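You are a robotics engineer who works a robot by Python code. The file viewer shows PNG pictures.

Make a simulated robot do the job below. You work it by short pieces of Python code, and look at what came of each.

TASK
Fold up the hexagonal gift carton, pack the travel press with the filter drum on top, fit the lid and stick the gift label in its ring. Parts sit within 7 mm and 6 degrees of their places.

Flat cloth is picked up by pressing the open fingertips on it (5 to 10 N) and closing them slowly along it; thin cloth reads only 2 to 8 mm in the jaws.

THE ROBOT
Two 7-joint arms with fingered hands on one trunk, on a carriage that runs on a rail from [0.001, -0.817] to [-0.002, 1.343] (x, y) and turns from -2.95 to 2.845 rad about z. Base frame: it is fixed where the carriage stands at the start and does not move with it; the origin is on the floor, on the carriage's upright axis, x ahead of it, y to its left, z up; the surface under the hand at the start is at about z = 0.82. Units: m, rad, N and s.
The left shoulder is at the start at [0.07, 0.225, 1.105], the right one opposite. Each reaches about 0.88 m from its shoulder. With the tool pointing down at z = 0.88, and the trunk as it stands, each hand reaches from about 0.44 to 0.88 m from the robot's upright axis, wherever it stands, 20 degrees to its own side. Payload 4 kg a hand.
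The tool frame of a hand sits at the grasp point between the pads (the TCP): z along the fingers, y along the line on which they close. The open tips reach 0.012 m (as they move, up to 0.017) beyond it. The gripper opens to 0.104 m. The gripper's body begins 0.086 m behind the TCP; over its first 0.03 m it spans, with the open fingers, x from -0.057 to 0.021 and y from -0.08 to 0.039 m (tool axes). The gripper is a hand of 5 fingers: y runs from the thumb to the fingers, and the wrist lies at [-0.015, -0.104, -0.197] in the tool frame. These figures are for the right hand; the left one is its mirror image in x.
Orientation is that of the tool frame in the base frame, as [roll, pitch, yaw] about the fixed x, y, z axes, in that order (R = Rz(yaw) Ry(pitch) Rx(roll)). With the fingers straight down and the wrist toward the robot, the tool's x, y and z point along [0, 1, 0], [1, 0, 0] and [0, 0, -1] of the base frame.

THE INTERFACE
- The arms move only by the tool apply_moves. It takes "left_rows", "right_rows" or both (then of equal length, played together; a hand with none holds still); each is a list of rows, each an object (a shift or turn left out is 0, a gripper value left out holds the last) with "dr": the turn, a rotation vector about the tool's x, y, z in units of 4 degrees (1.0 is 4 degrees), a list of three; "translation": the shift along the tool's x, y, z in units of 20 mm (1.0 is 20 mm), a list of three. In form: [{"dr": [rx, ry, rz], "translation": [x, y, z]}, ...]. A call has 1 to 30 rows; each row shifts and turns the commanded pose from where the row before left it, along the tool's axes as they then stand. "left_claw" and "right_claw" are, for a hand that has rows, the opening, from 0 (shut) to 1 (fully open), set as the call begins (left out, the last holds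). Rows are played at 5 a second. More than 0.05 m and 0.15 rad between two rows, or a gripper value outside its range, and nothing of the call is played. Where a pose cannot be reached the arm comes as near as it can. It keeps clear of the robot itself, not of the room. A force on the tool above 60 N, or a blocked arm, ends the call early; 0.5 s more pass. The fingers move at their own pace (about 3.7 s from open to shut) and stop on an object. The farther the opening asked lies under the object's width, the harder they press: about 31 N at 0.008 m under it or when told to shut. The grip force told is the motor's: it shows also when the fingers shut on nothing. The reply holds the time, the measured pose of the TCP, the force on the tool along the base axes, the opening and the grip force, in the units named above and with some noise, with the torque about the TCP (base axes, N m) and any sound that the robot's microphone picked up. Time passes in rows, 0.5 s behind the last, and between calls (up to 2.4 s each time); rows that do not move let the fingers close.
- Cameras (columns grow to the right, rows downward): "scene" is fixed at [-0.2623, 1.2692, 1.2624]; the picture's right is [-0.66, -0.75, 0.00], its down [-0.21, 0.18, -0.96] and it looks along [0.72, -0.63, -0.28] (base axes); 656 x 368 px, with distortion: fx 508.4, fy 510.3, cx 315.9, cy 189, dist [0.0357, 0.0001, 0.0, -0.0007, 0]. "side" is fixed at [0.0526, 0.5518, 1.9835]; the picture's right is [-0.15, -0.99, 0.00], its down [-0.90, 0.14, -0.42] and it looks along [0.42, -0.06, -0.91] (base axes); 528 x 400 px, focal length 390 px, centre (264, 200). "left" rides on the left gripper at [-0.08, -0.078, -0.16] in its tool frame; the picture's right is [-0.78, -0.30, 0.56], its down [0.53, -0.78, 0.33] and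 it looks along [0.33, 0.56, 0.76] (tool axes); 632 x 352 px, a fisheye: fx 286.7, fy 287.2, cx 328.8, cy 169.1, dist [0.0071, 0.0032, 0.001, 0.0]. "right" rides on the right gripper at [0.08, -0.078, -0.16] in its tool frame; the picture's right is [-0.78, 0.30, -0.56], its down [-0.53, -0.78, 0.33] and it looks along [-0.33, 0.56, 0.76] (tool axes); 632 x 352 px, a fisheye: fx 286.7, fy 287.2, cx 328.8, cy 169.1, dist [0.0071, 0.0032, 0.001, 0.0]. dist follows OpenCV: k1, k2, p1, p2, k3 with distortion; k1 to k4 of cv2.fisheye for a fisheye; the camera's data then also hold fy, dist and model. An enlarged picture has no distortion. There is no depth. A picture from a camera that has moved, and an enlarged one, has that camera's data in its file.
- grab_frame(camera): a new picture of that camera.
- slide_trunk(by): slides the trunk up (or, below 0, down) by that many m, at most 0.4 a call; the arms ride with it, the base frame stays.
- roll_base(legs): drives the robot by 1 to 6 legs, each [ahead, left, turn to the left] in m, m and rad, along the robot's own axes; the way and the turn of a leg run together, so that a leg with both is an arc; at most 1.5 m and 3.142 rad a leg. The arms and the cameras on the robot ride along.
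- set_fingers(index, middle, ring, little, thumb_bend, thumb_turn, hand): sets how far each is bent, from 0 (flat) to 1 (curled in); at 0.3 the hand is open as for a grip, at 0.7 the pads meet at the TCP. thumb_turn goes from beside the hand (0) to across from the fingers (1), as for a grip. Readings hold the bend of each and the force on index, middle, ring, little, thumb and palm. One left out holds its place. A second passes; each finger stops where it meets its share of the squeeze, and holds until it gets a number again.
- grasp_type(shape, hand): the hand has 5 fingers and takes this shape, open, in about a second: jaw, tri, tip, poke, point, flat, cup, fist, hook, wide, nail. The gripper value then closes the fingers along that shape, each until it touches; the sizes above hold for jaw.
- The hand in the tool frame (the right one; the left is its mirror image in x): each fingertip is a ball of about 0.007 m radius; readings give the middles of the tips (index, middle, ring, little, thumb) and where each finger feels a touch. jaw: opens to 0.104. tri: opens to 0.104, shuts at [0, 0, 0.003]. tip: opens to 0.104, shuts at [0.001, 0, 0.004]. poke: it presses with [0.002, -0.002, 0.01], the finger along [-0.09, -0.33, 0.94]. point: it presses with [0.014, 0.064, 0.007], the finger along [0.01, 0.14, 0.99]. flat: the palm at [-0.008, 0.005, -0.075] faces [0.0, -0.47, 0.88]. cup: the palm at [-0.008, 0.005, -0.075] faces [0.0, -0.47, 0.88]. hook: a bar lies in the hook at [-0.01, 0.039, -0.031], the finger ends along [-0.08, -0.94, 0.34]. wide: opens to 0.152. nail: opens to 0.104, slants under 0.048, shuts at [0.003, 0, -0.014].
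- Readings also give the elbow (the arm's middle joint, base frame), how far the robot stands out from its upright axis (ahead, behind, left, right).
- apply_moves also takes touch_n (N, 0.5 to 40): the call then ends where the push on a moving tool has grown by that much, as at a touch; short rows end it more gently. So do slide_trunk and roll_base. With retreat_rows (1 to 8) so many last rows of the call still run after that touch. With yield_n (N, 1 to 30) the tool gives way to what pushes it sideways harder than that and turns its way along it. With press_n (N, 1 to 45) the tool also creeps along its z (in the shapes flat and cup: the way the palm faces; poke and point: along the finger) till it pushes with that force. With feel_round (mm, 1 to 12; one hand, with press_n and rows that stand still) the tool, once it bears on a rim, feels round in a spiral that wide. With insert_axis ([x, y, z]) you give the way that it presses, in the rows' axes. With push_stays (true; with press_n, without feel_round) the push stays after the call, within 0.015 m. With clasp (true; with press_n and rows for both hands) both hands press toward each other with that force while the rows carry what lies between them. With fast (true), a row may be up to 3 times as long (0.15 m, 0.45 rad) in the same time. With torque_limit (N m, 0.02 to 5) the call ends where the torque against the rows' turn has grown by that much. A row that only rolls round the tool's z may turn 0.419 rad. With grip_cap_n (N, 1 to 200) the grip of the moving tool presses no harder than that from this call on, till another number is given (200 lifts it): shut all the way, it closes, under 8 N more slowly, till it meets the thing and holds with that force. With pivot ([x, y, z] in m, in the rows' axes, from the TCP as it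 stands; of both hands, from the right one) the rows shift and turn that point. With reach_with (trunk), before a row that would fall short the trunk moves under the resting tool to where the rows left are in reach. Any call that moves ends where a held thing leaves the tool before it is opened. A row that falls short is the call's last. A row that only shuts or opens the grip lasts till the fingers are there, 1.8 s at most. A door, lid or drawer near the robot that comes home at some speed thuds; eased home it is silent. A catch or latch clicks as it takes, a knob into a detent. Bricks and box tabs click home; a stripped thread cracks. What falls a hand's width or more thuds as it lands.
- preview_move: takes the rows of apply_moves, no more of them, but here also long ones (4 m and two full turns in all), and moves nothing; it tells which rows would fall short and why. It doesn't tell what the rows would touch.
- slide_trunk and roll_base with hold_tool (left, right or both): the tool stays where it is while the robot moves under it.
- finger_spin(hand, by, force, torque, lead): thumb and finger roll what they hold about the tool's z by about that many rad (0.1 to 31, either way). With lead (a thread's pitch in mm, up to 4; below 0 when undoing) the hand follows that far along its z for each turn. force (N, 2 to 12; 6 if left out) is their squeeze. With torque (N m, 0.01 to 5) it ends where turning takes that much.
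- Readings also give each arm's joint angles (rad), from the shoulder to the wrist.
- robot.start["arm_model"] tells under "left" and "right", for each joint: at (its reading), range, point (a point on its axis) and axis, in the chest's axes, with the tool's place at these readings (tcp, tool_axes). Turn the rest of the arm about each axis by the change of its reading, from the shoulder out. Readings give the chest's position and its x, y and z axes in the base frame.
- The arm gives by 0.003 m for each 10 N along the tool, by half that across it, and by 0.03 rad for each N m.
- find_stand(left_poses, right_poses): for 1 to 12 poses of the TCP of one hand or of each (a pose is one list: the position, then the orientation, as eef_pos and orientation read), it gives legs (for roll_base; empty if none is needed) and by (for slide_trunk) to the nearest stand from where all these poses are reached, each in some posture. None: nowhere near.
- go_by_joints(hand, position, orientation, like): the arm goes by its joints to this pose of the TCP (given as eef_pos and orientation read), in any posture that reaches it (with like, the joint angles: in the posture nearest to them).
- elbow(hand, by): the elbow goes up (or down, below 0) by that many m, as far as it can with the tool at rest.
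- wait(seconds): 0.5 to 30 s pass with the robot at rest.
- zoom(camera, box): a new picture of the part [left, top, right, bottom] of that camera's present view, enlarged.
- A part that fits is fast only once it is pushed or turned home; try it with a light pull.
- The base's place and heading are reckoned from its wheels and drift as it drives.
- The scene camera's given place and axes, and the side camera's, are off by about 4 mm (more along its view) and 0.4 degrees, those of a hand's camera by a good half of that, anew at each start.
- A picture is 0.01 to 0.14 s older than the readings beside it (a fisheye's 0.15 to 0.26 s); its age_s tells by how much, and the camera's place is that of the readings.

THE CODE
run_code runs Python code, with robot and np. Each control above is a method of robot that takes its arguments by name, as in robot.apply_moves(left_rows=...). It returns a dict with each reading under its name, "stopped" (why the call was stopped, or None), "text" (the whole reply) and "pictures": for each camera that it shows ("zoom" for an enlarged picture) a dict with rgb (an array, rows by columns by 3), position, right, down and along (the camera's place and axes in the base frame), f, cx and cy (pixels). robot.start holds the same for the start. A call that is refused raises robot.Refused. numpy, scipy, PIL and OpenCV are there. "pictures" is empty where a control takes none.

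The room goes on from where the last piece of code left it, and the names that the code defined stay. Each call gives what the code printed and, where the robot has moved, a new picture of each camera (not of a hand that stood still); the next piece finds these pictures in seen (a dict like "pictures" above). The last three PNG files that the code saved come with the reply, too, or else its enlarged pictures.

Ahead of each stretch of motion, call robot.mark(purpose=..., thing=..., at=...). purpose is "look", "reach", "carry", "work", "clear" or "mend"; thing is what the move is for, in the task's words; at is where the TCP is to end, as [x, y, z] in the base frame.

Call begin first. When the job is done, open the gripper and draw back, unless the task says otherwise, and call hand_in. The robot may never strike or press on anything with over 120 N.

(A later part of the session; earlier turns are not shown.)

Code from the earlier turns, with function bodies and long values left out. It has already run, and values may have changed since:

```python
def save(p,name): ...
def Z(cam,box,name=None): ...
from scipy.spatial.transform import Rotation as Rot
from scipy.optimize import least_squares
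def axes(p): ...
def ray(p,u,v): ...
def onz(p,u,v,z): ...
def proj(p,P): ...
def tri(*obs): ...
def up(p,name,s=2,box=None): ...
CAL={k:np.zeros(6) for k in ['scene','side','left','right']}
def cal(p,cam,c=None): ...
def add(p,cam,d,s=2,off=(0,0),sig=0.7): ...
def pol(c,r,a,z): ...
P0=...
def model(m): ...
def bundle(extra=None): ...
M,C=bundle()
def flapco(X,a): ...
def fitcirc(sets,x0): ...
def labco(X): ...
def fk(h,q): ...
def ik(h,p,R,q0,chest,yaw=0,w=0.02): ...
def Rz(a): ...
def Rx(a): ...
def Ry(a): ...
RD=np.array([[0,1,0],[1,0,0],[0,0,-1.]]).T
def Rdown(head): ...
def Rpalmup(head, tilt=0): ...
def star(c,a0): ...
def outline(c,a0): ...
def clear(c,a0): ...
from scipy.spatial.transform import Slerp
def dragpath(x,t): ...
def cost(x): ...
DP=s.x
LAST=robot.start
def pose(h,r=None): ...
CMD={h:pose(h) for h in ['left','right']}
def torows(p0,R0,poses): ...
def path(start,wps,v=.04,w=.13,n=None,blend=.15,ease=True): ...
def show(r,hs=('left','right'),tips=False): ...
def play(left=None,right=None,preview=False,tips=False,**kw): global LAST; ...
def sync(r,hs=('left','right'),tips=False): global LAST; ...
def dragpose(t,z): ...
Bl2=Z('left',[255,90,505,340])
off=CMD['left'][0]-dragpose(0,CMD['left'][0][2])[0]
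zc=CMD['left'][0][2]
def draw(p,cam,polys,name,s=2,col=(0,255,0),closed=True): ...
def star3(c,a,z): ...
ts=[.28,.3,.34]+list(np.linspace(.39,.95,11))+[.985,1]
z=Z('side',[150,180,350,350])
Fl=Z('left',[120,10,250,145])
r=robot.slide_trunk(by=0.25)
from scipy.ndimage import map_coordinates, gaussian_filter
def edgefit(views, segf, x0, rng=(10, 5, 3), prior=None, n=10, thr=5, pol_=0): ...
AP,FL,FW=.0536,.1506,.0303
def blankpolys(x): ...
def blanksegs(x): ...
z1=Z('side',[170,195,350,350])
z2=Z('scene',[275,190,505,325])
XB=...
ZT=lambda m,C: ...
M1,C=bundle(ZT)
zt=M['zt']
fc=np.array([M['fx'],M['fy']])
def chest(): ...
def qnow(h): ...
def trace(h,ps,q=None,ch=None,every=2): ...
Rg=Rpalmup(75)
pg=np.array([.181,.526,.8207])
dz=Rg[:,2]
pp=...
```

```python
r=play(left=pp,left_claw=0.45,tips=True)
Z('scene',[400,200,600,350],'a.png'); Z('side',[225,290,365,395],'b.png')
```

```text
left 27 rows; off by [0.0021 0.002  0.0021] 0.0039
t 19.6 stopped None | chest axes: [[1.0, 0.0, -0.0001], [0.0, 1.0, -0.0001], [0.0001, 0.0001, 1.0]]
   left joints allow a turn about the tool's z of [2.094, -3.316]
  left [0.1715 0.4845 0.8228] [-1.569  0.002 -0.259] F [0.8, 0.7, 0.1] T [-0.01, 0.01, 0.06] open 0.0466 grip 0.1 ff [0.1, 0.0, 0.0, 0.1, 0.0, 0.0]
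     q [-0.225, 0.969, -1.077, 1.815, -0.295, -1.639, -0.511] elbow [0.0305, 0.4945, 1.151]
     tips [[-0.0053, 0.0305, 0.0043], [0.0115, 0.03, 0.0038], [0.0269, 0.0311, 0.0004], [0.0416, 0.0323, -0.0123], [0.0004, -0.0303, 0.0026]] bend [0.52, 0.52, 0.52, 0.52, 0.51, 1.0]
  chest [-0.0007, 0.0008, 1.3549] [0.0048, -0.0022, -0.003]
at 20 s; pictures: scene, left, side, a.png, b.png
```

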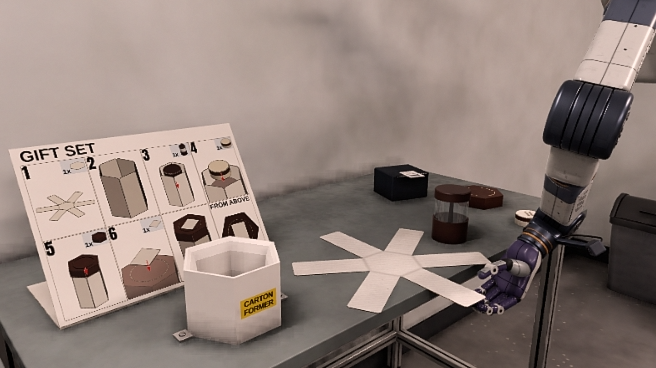

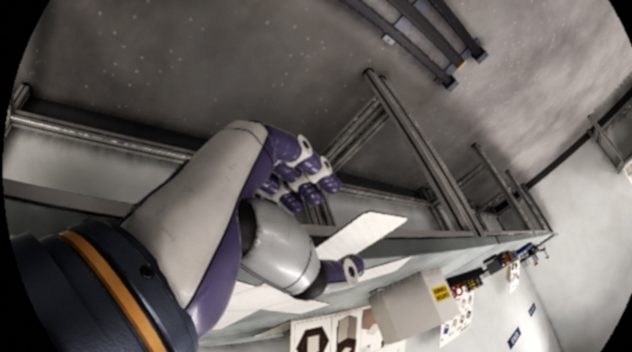

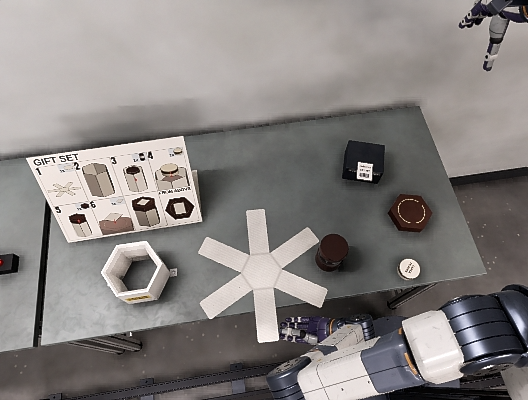

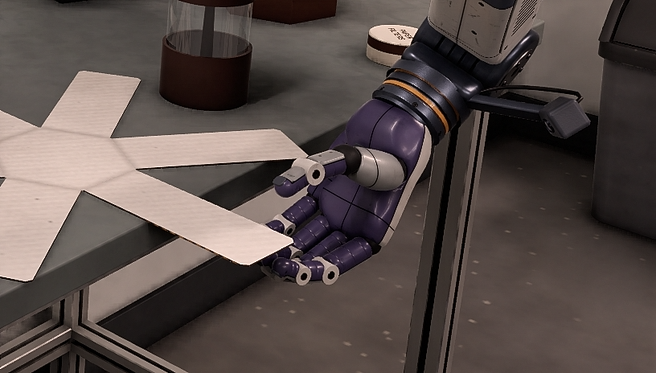

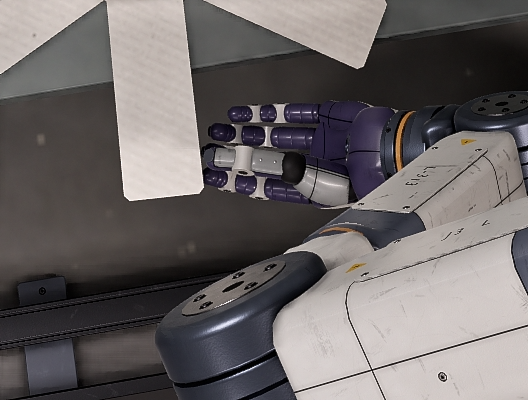

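```python
H2=(Z('scene',[455,205,575,325]),Z('side',[270,295,358,361]),pose('left'))
def here(h):
    CMD[h]=pose(h); return CMD[h]
pg=np.array([.186,.525,.8208])
pp=path(here('left'),[(pg,Rg)],v=.015)
r=play(left=pp,left_claw=0.25)
pp=[CMD['left']]*5
r=play(left=pp,left_claw=0.0,grip_cap_n=20,tips=True)
z1=Z('side',[170,195,350,350]); z2=Z('scene',[275,190,525,335])
XB1=edgefit([cal(z1,'side'),cal(z2,'scene')],blanksegs,XB,prior=[.02,.02,.005,5,3,3]+[3]*6); print(XB1)
draw(z2,'scene',blankpolys(XB1),'a.png'); Z('left',[280,170,420,300],'b.png')
```

```text
left 5 rows; off by [-0.0007 -0.0005 -0.0008] 0.0003
t 21.1 stopped None | chest axes: [[1.0, 0.0, 0.0], [0.0, 1.0, 0.0], [0.0, 0.0, 1.0]]
   left joints allow a turn about the tool's z of [1.222, -3.316]
  left [0.1853 0.5245 0.82  ] [-1.571  0.    -0.262] F [-0.1, -1.0, -0.5] T [-0.01, 0.04, 0.0] open 0.0264 grip 0.0 ff [0.0, 0.0, 0.0, 0.0, 0.0, 0.1]
     q [-0.215, 1.031, -1.047, 1.77, -0.253, -1.534, -0.513] elbow [0.0398, 0.507, 1.1685]
  chest [-0.0008, 0.0007, 1.3549] [0.0048, -0.0022, -0.003]
left 5 rows; off by [-0.0007 -0.0003 -0.0009] 0.0022
t 23.5 stopped None | chest axes: [[1.0, 0.0, 0.0], [0.0, 1.0, 0.0], [0.0, 0.0, 1.0]]
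   left_mean force [0.16, -0.12, 0.09]
   left_touch [[-0.0106, -0.0011, 0.0042], [0.01, -0.0015, 0.0039], [0.0275, -0.002, 0.0013], [0.0421, -0.0028, -0.0115], [-0.0034, -0.0031, 0.003]]
   right_mean force [0.03, 0.09, 0.13]
   left joints allow a turn about the tool's z of [1.222, -3.316]
  left [0.1853 0.5247 0.8199] [-1.571  0.002 -0.261] F [-0.2, 0.6, 0.2] T [-0.03, 0.03, 0.0] open 0.0003 grip 19.5 ff [13.8, 2.5, 2.8, 0.6, 19.8, 0.0]
     q [-0.215, 1.033, -1.047, 1.77, -0.251, -1.534, -0.513] elbow [0.0398, 0.507, 1.1685]
     tips [[-0.0117, 0.0031, 0.0048], [0.0101, 0.0045, 0.0014], [0.0267, 0.0026, 0.001], [0.042, 0.0022, -0.0122], [-0.0028, -0.0068, 0.0034]] bend [0.7, 0.71, 0.71, 0.72, 0.7, 1.0]
  chest [-0.0008, 0.0007, 1.3549] [0.0048, -0.0022, -0.003]
fit pts [180, 177] median res 0.21
[ 0.3538  0.5236  0.8258 -2.1211  1.4861 -0.9304  0.427   0.6071 -0.3476 -3.6978 -0.0456  0.0647]
at 24 s; pictures: scene, left, side, a.png, b.png
```

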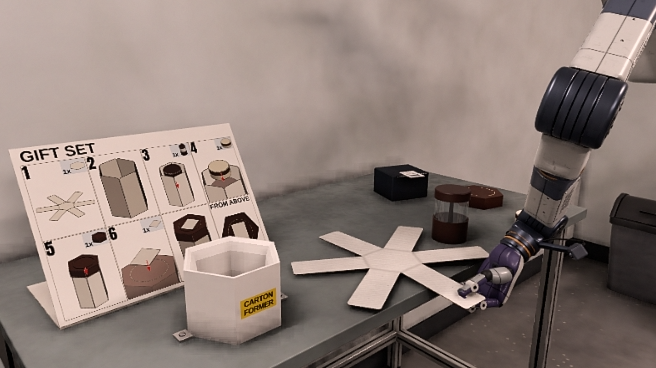

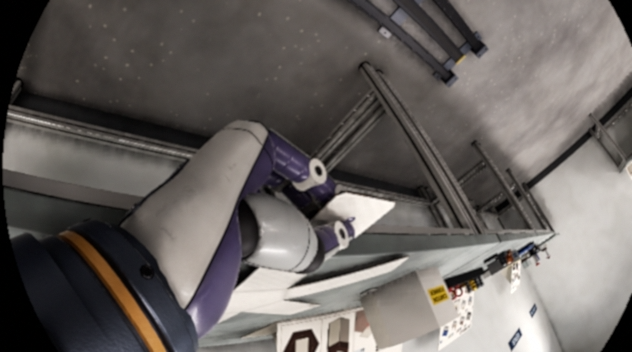

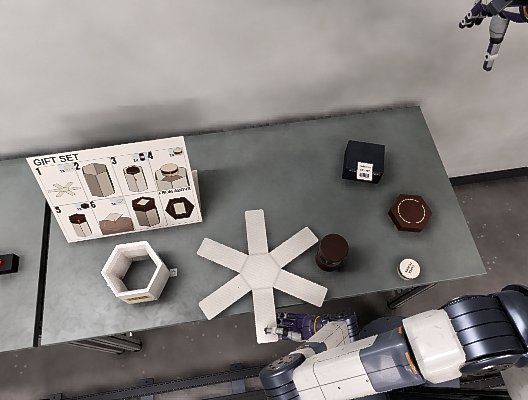

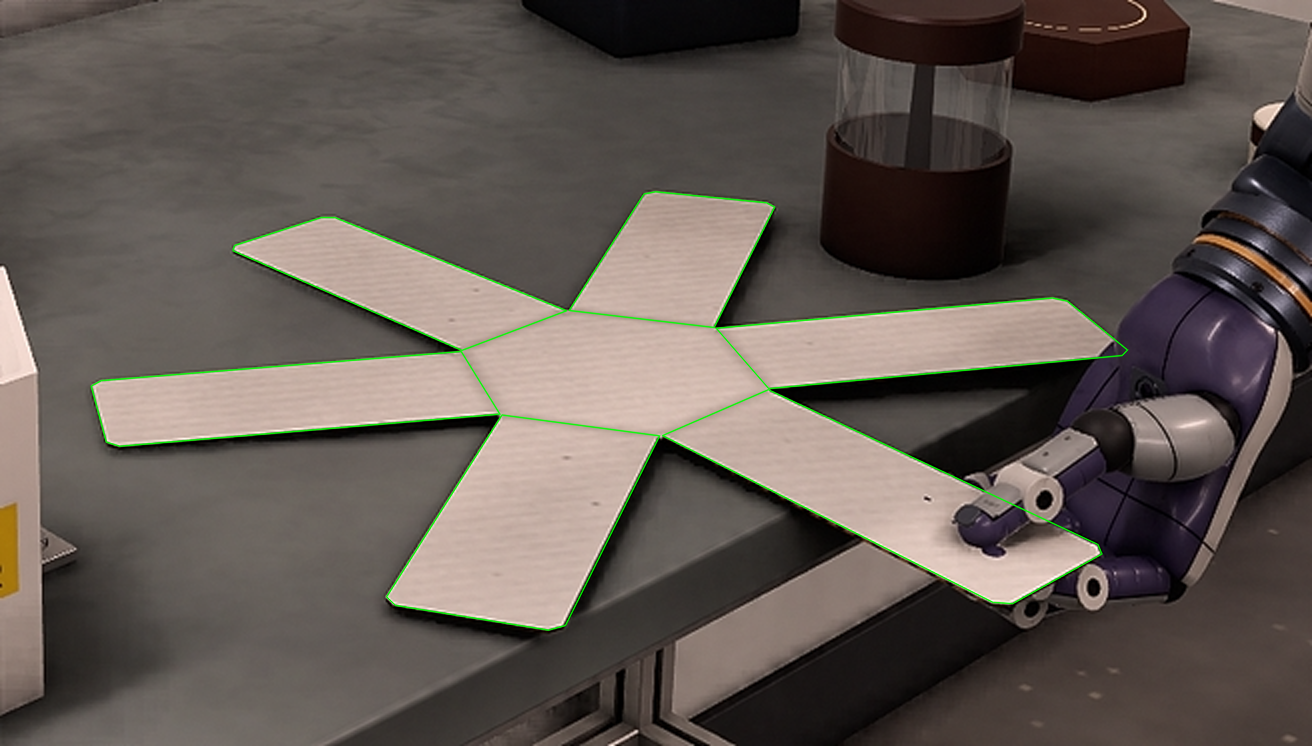

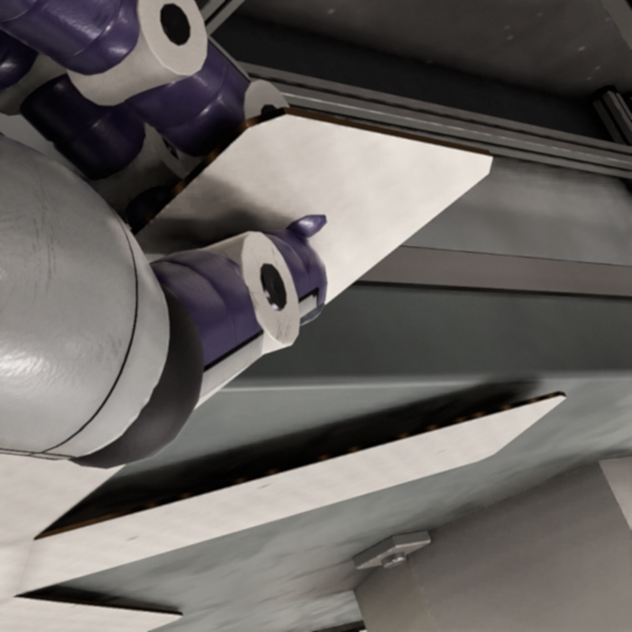

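```python
robot.mark(purpose='carry',thing='gift carton blank to the carton former',at=[0.222,0.87,0.93])
p,R=here('left')
pp=path((p,R),[(p+[0,0.005,.15],Rg)],v=.015)
r=play(left=pp,grip_cap_n=11,tips=True)
z1=Z('side',[160,175,360,350]); z2=Z('scene',[275,140,525,300])
x0=XB1.copy(); x0[1]+=.005; x0[2]+=.14; x0[4]=6; x0[9]=-7
draw(z2,'scene',blankpolys(x0),'a.png'); draw(z1,'side',blankpolys(x0),'b.png')
```

```text
left 12 rows; off by [-0.0012 -0.0019  0.0005] 0.002
t 26.4 stopped None | chest axes: [[1.0, 0.0, 0.0], [0.0, 1.0, 0.0001], [0.0, -0.0001, 1.0]]
   left_touch [[-0.0069, -0.0002, 0.0036], [0.0105, -0.0017, 0.0031], [0.0269, -0.0024, 0.0006], None, [0.0003, -0.0024, 0.0031]]
   left joints allow a turn about the tool's z of [0.524, -4.014]
  left [0.1841 0.5278 0.9704] [-1.572  0.001 -0.263] F [1.3, -0.6, -0.6] T [0.04, 0.03, 0.01] open 0.0003 grip 11.6 ff [6.4, 1.0, 1.9, 0.3, 9.4, 0.1]
     q [-0.293, 1.421, -0.969, 2.286, -0.082, -1.716, -0.464] elbow [0.0632, 0.5596, 1.286]
     tips [[-0.0071, 0.0046, 0.003], [0.0107, 0.0057, 0.0026], [0.0275, 0.0031, -0.0007], [0.042, 0.0019, -0.0136], [-0.0001, -0.0084, 0.0033]] bend [0.7, 0.71, 0.71, 0.72, 0.7, 1.0]
  chest [-0.0008, 0.0006, 1.3549] [0.0048, -0.0022, -0.003]
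at 26 s; pictures: scene, left, side, a.png, b.png
```

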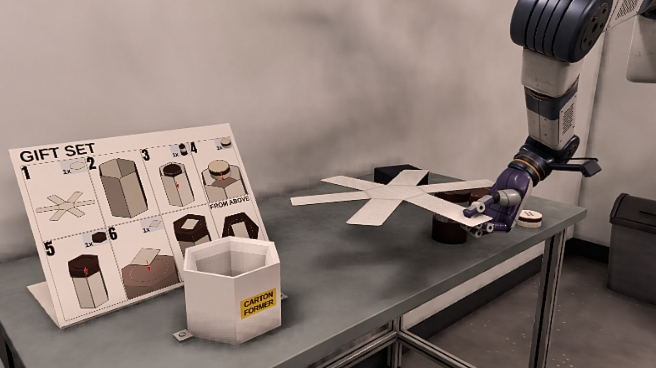

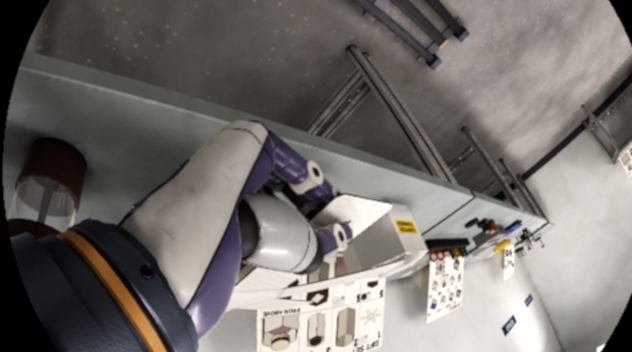

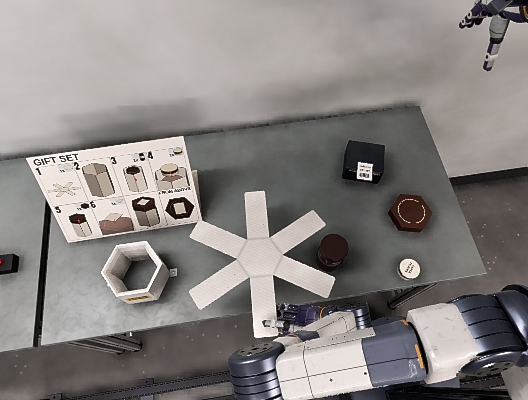

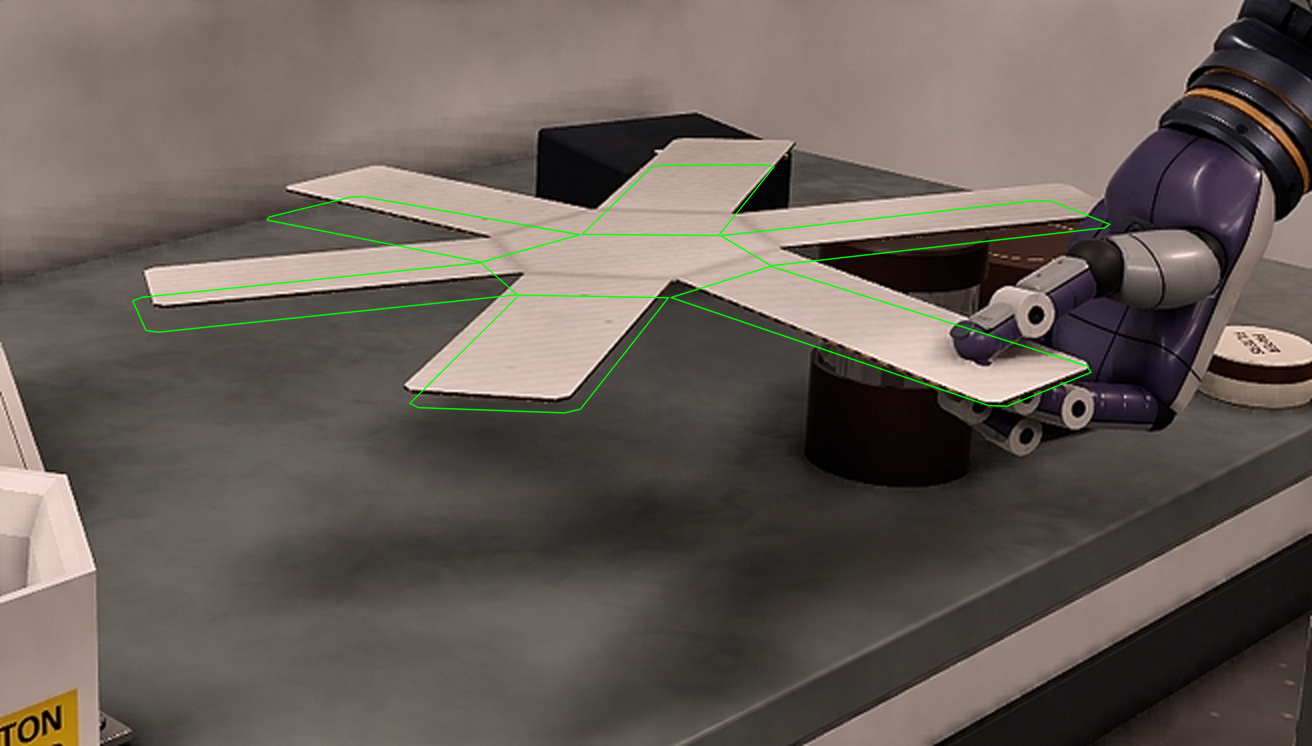

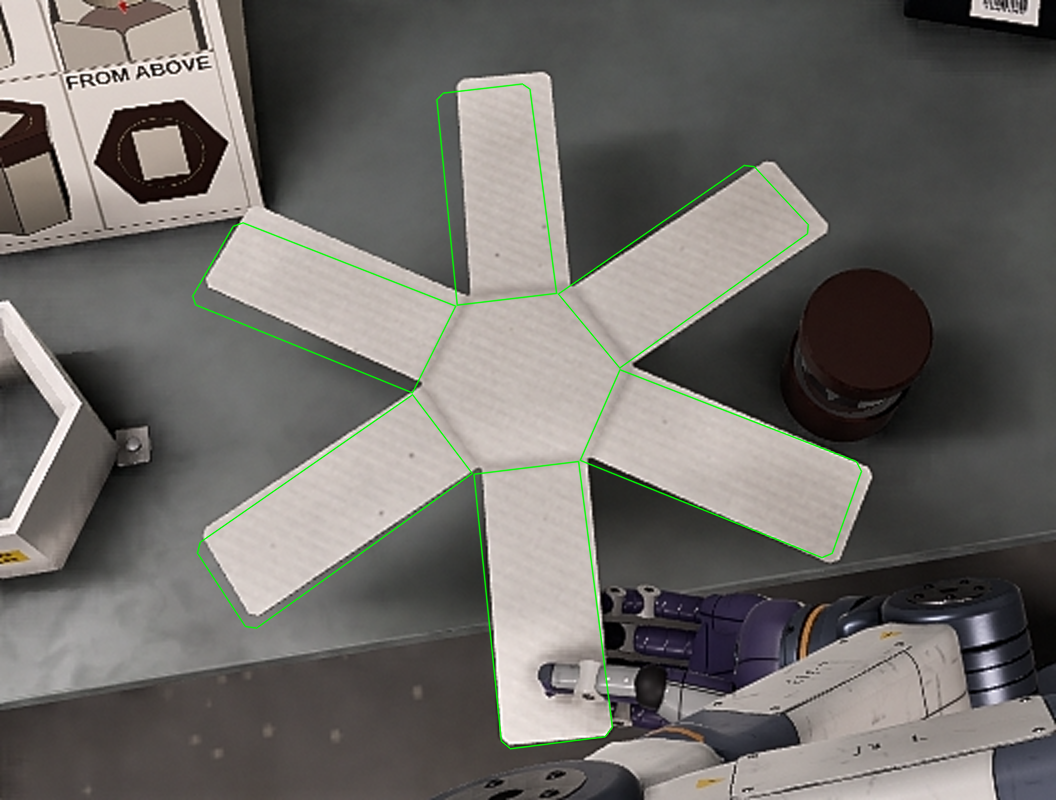

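```python
x0[:6]=[.353,.522,.98,-3.5,4,-1]; x0[9]=-9
XB2=edgefit([cal(z1,'side'),cal(z2,'scene')],blanksegs,x0,rng=(10,6,3,2),prior=[.02,.02,.02,5,5,5]+[5]*6); print(XB2)
def bR(x): return Rz(x[3])@Ry(x[4])@Rx(x[5])
def tcp_for(h,xo,Ro,pt,Rt):
    p,R=pose(h); D=Rt@Ro.T; return np.array(pt)+D@(p-xo),D@R
ftop=zt+M['fh']
pT,RT=tcp_for('left',XB2[:3],bR(XB2),[fc[0],fc[1],ftop+.018],Rz(M['fa'])); print(pT)
pp=path(here('left'),[(pT+[-.012,-.10,.025],RT),(pT,RT)],v=.028)
trace('left',pp,every=4); play(left=pp,preview=True)
draw(z2,'scene',blankpolys(XB2),'a.png',1)
```

```text
fit pts [180, 174] median res 0.03
[ 0.3547  0.5219  0.9741 -4.145   4.4079 -1.6839  0.0756  0.4095 -0.3692 -7.5377 -0.248  -0.1738]
[0.2214 0.869  0.9309]
0 tcp [0.185 0.54  0.97 ] q [-0.29  1.45 -0.97  2.27 -0.07 -1.68 -0.45] err 0.0 elb [0.06 0.56 1.3 ] wr [0.16 0.39 1.04] cam [0.07 0.41 1.05]
4 tcp [0.197 0.647 0.963] q [-0.31  1.62 -0.97  2.04 -0.   -1.34 -0.32] err 0.0 elb [0.08 0.57 1.35] wr [0.17 0.49 1.03] cam [0.08 0.51 1.04]
8 tcp [0.208 0.754 0.955] q [-0.3   1.64 -0.97  1.73  0.02 -1.02 -0.29] err 0.0 elb [0.08 0.57 1.36] wr [0.19 0.6  1.02] cam [0.09 0.61 1.02]
12 tcp [0.22  0.859 0.934] q [-0.24  1.5  -0.92  1.27  0.02 -0.69 -0.43] err 0.0 elb [0.07 0.56 1.31] wr [0.2 0.7 1. ] cam [0.11 0.71 1.  ]
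13 tcp [0.221 0.869 0.931] q [-0.22  1.47 -0.91  1.22  0.02 -0.65 -0.46] err 0.0 elb [0.07 0.56 1.3 ] wr [0.2  0.71 1.  ] cam [0.11 0.72 1.  ]
every row is in reach
left fingertips at the last pose, as now bent (base frame): [[0.219, 0.876, 0.926], [0.236, 0.871, 0.926], [0.251, 0.865, 0.929], [0.263, 0.849, 0.931], [0.224, 0.873, 0.938]]
at 26 s; pictures: scene, side, a.png
```

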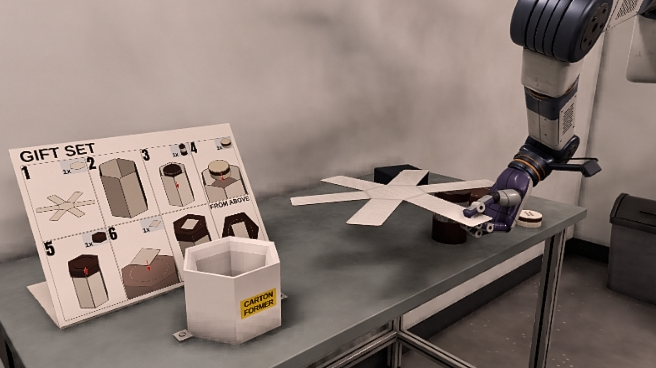

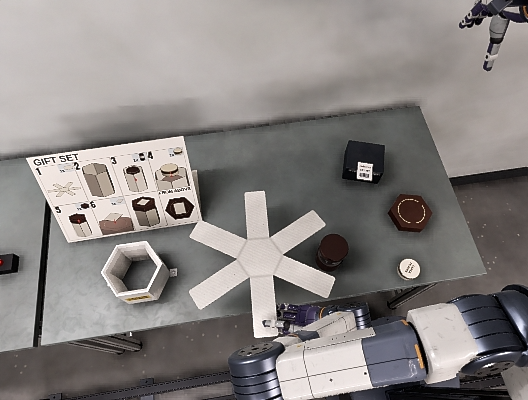

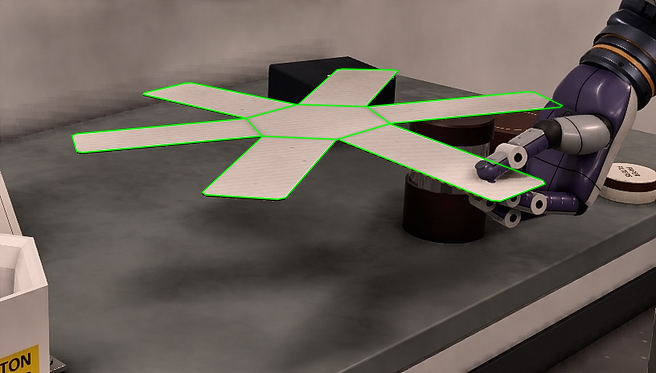

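```python
r=play(left=pp,tips=True)
z1=Z('side',[50,190,230,360]); z2=Z('scene',[90,190,380,360])
x0=XB2.copy(); x0[:6]=[fc[0],fc[1],ftop+.018,0,0,0]
XB3=edgefit([cal(z1,'side'),cal(z2,'scene')],blanksegs,x0,rng=(10,6,3,2),prior=[.02,.02,.02,5,5,5]+[5]*6); print(XB3,fc,ftop)
draw(z2,'scene',blankpolys(XB3),'a.png'); draw(z1,'side',blankpolys(XB3),'b.png')
```

```text
left 14 rows; off by [ 0.0035  0.0009 -0.0021] 0.0085
t 29.7 stopped None | chest axes: [[1.0, 0.0, 0.0], [0.0, 1.0, 0.0], [0.0, 0.0, 1.0]]
   left_touch [[-0.0068, 0.0001, 0.0042], [0.0103, -0.0011, 0.0032], [0.0274, -0.0016, 0.0009], [0.0424, -0.0032, -0.0123], [0.0001, -0.0026, 0.0019]]
   left joints allow a turn about the tool's z of [1.571, -1.745]
  left [0.2249 0.8699 0.9288] [-1.53  -0.072 -0.199] F [-0.7, -0.4, 0.1] T [0.0, 0.05, 0.01] open 0.0003 grip 10.3 ff [6.6, 1.2, 1.2, 0.5, 9.3, 0.0]
     q [-0.227, 1.466, -0.902, 1.201, 0.01, -0.641, -0.457] elbow [0.0681, 0.5627, 1.3015]
     tips [[-0.0071, 0.0046, 0.003], [0.0107, 0.0057, 0.0026], [0.0275, 0.0031, -0.0007], [0.0431, 0.0017, -0.0117], [-0.0015, -0.0082, 0.0028]] bend [0.7, 0.71, 0.71, 0.72, 0.69, 1.0]
  chest [-0.0008, 0.0007, 1.3549] [0.0048, -0.0022, -0.003]
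fit pts [178, 148] median res 0.18
[ 0.3935  0.8756  0.9446 -0.2107  1.0852 -0.1487 -0.0562  0.2791 -0.4073 -7.9486 -0.2034 -0.149 ] [0.3912 0.8753] 0.929955811999743
at 30 s; pictures: scene, left, side, a.png, b.png
```

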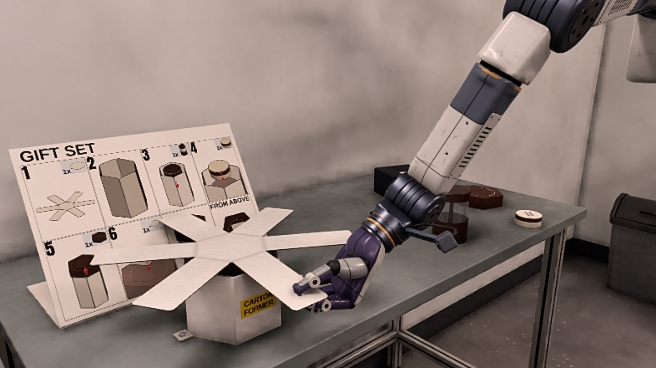

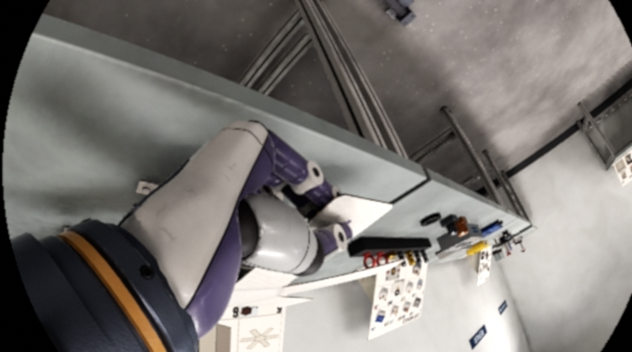

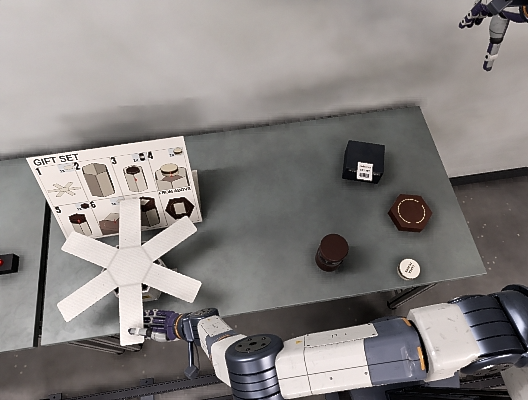

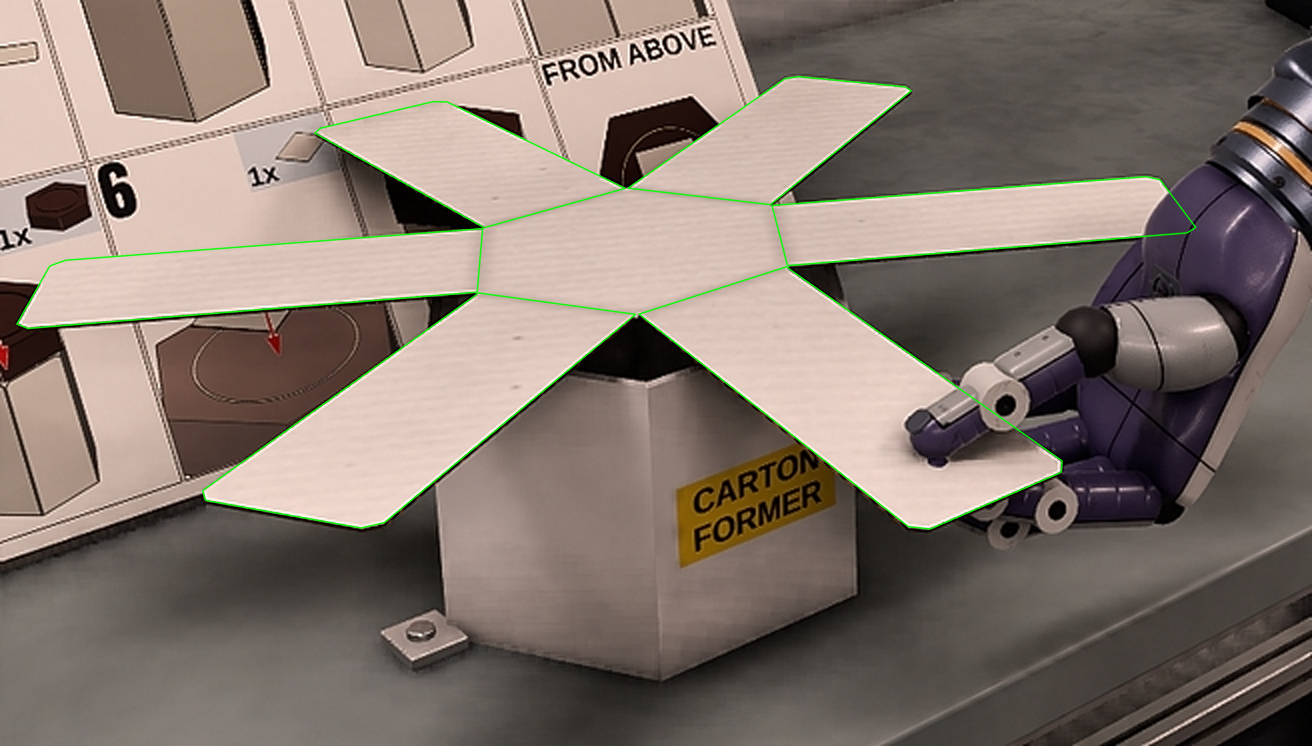

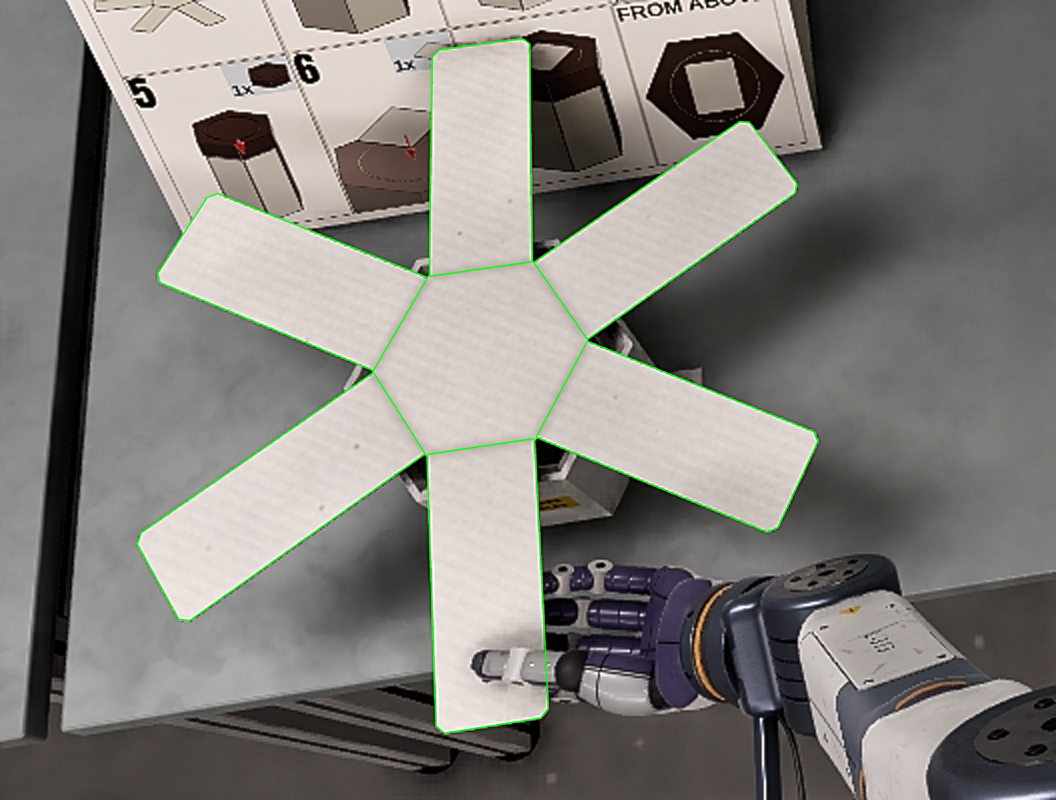

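```python
Rb=bR(XB3); hp=XB3[:3]+Rb@[-AP,0,0]; Rf=Rb@Ry(XB3[9])
pT,RT=tcp_for('left',hp,Rf,[fc[0]-AP,fc[1],ftop+.0013],Rz(M['fa'])@Ry(-.5)); print(pT)
pp=path(here('left'),[(pT,RT)],n=7)
r=play(left=pp)
z1=Z('side',[50,190,230,360]); z2=Z('scene',[90,190,380,360])
x0=np.r_[fc,ftop+.0013,np.zeros(9)]
XB4=edgefit([cal(z1,'side'),cal(z2,'scene')],blanksegs,x0,rng=(10,6,3,2),prior=[.02,.02,.02,5,5,5]+[5]*6); print(XB4,fc,ftop)
draw(z2,'scene',blankpolys(XB4),'a.png')
```

```text
[0.2215 0.8688 0.9272]
left 7 rows; off by [-0.     -0.0004  0.0021] 0.0078
t 31.1 stopped None | chest axes: [[1.0, 0.0, 0.0], [0.0, 1.0, 0.0], [0.0, 0.0, 1.0]]
   left_touch [[-0.0079, 0.0, 0.0041], [0.0102, -0.0007, 0.0024], [0.0277, -0.0024, -0.0001], [0.0416, -0.0029, -0.0124], [-0.0004, -0.0018, 0.0023]]
   left joints allow a turn about the tool's z of [1.571, -1.92]
  left [0.2215 0.8684 0.9293] [-1.547  0.03  -0.192] F [-0.5, 0.0, 0.0] T [0.03, -0.01, 0.02] open 0.0 grip 10.8 ff [6.9, 1.0, 0.6, 0.5, 9.0, 0.0]
     q [-0.194, 1.464, -0.911, 1.204, 0.136, -0.668, -0.656] elbow [0.0717, 0.5605, 1.3015]
  chest [-0.0008, 0.0007, 1.3549] [0.0048, -0.0022, -0.003]
fit pts [179, 150] median res 0.08
[ 0.3919  0.8758  0.9331  0.3256  1.4271 -0.0207 -0.0371  0.2852 -0.3759 -2.8547 -0.225  -0.3328] [0.3912 0.8753] 0.929955811999743
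at 31 s; pictures: scene, left, side, a.png
```

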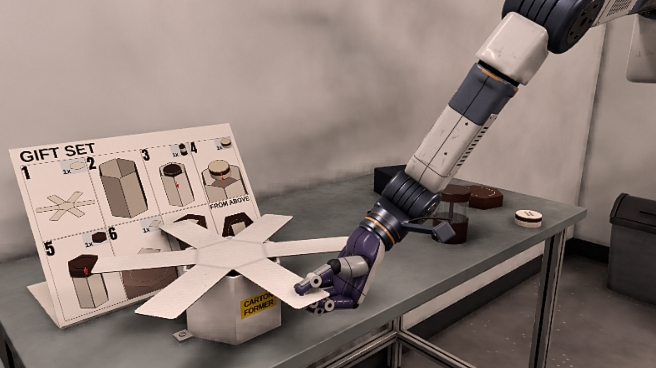

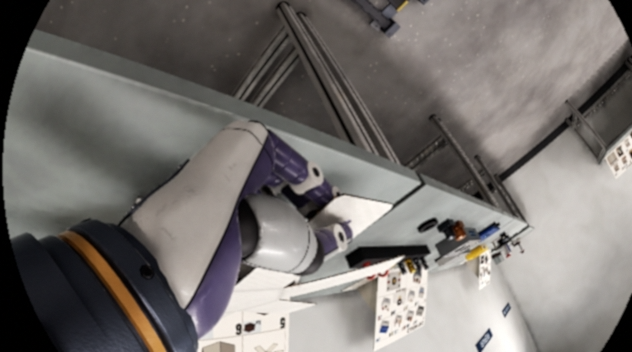

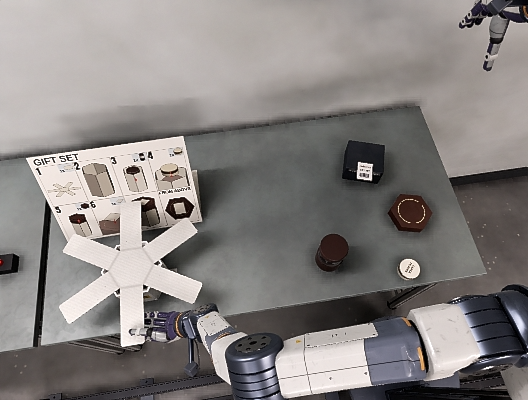

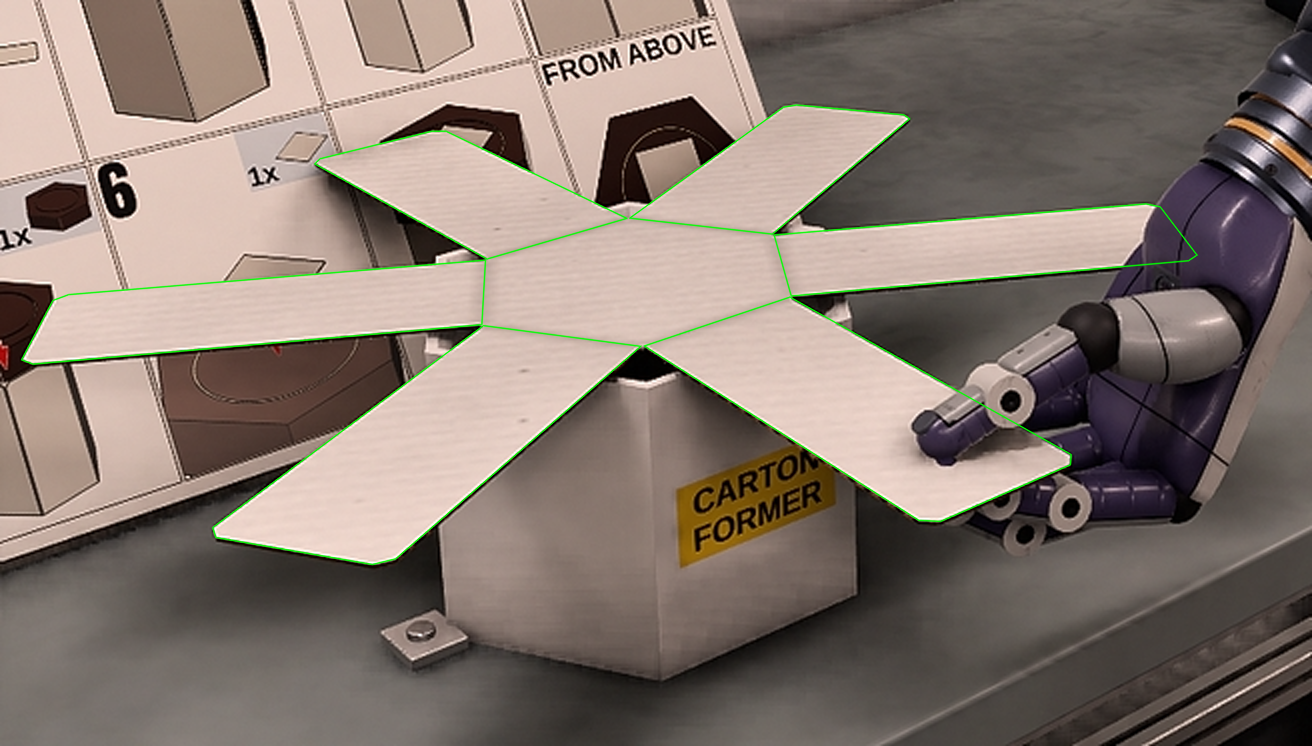

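```python
H3=(Z('scene',[285,200,405,320]),Z('side',[122,290,222,366]),pose('left'))
robot.mark(purpose='clear',thing='gift carton blank',at=[0.17,0.80,0.93])
p,R=here('left')
r=play(left=[(p-[0,0,.001],R)]*5,left_claw=0.5,tips=True)
z1=Z('side',[50,190,230,360]); z2=Z('scene',[90,190,380,360])
XB4=edgefit([cal(z1,'side'),cal(z2,'scene')],blanksegs,x0,rng=(10,6,3,2),prior=[.02,.02,.02,5,5,5]+[5]*6); print(XB4,fc,ftop)
p,R=here('left')
R1=Rdown(60)
Rm=Slerp([0,1],Rot.from_matrix([R,R1]))(.2).as_matrix()
pp=path((p,R),[(p+[-.045,-.06,0],R),(p+[-.045,-.075,.13],Rm),([fc[0]-.01,fc[1]-.015,1.06],R1)],v=.03,w=.14,blend=.04)
print(len(pp)); q=trace('left',pp,every=3); play(left=pp,preview=True)
ch=np.array([0,.48,1.355])
def Rtilt(head,t): return Rz(head)@Ry(t)@RD
print(Rtilt(0,30)@[0,.5,.866])
q=trace('left',[pp[-1],(np.r_[fc,.94],R1),(np.r_[fc,.9],R1),(np.r_[fc-.015,.92],Rtilt(60,30)),(np.r_[fc-.015,.85],Rtilt(60,30))],q=q,ch=ch,every=1)
```

```text
left 5 rows; off by [ 0.0003  0.0018 -0.0005] 0.0017
t 33.3 stopped None | chest axes: [[1.0, 0.0, 0.0], [0.0, 1.0, 0.0], [0.0, 0.0, 1.0]]
   left_mean force [-0.25, 0.19, 0.01]
   right_mean force [-0.28, 0.17, 0.07]
   left joints allow a turn about the tool's z of [1.571, -1.92]
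  left [0.2218 0.8702 0.9278] [-1.546  0.029 -0.193] F [0.2, 0.7, 0.7] T [-0.02, -0.02, 0.03] open 0.05 grip 0.1 ff [0.0, 0.0, 0.1, 0.0, 0.1, 0.0]
     q [-0.192, 1.459, -0.909, 1.197, 0.133, -0.667, -0.656] elbow [0.0698, 0.561, 1.3022]
     tips [[-0.0069, 0.0329, 0.0043], [0.0111, 0.0336, 0.004], [0.0281, 0.0322, 0.0008], [0.0418, 0.0349, -0.0111], [0.0, -0.0324, 0.0032]] bend [0.5, 0.5, 0.5, 0.5, 0.51, 1.0]
  chest [-0.0008, 0.0007, 1.3549] [0.0048, -0.0022, -0.003]
fit pts [178, 152] median res 0.2
[ 0.392   0.8744  0.9314 -0.3044  0.166  -0.0339  0.0699  0.2847 -0.4152 -0.6288 -0.1912 -0.2837] [0.3912 0.8753] 0.929955811999743
25
0 tcp [0.214 0.86  0.928] q [-0.22  1.48 -0.92  1.25  0.11 -0.7  -0.6 ] err 0.0 elb [0.07 0.56 1.31] wr [0.2  0.7  0.99] cam [0.11 0.72 1.  ]
3 tcp [0.177 0.807 0.955] q [-0.3   1.66 -1.02  1.58  0.09 -0.85 -0.25] err 0.0 elb [0.08 0.57 1.37] wr [0.17 0.65 1.03] cam [0.08 0.66 1.03]
6 tcp [0.178 0.797 1.041] q [-0.18  1.96 -1.1   1.78  0.34 -0.74  0.04] err 0.0 elb [0.1  0.55 1.46] wr [0.19 0.65 1.13] cam [0.1  0.63 1.1 ]
9 tcp [0.207 0.805 1.058] q [-0.13  2.   -1.01  1.69  0.68 -0.64  0.08] err 0.0 elb [0.1  0.54 1.48] wr [0.23 0.68 1.16] cam [0.16 0.63 1.12]
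12 tcp [0.243 0.816 1.059] q [-0.09  1.95 -0.9   1.53  1.02 -0.6   0.05] err 0.0 elb [0.09 0.55 1.46] wr [0.27 0.71 1.19] cam [0.23 0.64 1.13]
15 tcp [0.28  0.828 1.059] q [-0.01  1.86 -0.81  1.34  1.28 -0.63  0.07] err 0.0 elb [0.08 0.56 1.44] wr [0.3  0.74 1.2 ] cam [0.3  0.66 1.15]
18 tcp [0.316 0.84  1.059] q [ 0.06  1.75 -0.72  1.16  1.43 -0.67  0.17] err 0.0 elb [0.08 0.56 1.4 ] wr [0.32 0.77 1.21] cam [0.35 0.69 1.18]
21 tcp [0.352 0.851 1.06 ] q [ 0.13  1.64 -0.61  1.    1.46 -0.7   0.35] err 0.0 elb [0.08 0.57 1.37] wr [0.33 0.79 1.22] cam [0.39 0.72 1.2 ]
24 tcp [0.381 0.86  1.06 ] q [ 0.21  1.54 -0.53  0.9   1.43 -0.71  0.54] err 0.0 elb [0.09 0.57 1.34] wr [0.33 0.81 1.21] cam [0.41 0.75 1.22]
every row is in reach
left fingertips at the last pose, as now bent (base frame): [[0.404, 0.885, 1.055], [0.388, 0.894, 1.055], [0.373, 0.903, 1.058], [0.362, 0.911, 1.071], [0.365, 0.831, 1.056]]
[ 0.  0. -1.]
0 tcp [0.381 0.86  1.06 ] q [ 0.26  1.27 -0.55  2.41  0.57 -1.85  1.9 ] err 0.0 elb [0.11 1.03 1.25] wr [0.33 0.81 1.21] cam [0.41 0.75 1.22]
1 tcp [0.391 0.875 0.94 ] q [ 0.13  1.16 -0.71  2.16  0.3  -1.6   1.93] err 0.0 elb [0.1  1.01 1.21] wr [0.34 0.82 1.09] cam [0.42 0.77 1.1 ]
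2 tcp [0.391 0.875 0.9  ] q [ 0.11  1.1  -0.75  2.06  0.22 -1.53  1.94] err 0.0 elb [0.1  1.   1.19] wr [0.34 0.82 1.05] cam [0.42 0.77 1.06]
3 tcp [0.376 0.86  0.92 ] q [ 0.09  1.24 -0.55  1.95  0.95 -1.31  1.64] err 0.0 elb [0.1  1.02 1.24] wr [0.37 0.88 1.09] cam [0.45 0.83 1.1 ]
4 tcp [0.376 0.86  0.85 ] q [ 0.08  1.11 -0.62  1.79  0.83 -1.22  1.6 ] err 0.0 elb [0.1  1.   1.19] wr [0.37 0.88 1.02] cam [0.45 0.83 1.03]
at 33 s; pictures: scene, left, side, 082_zoom.png, 084_zoom.png, 085_zoom.png
```

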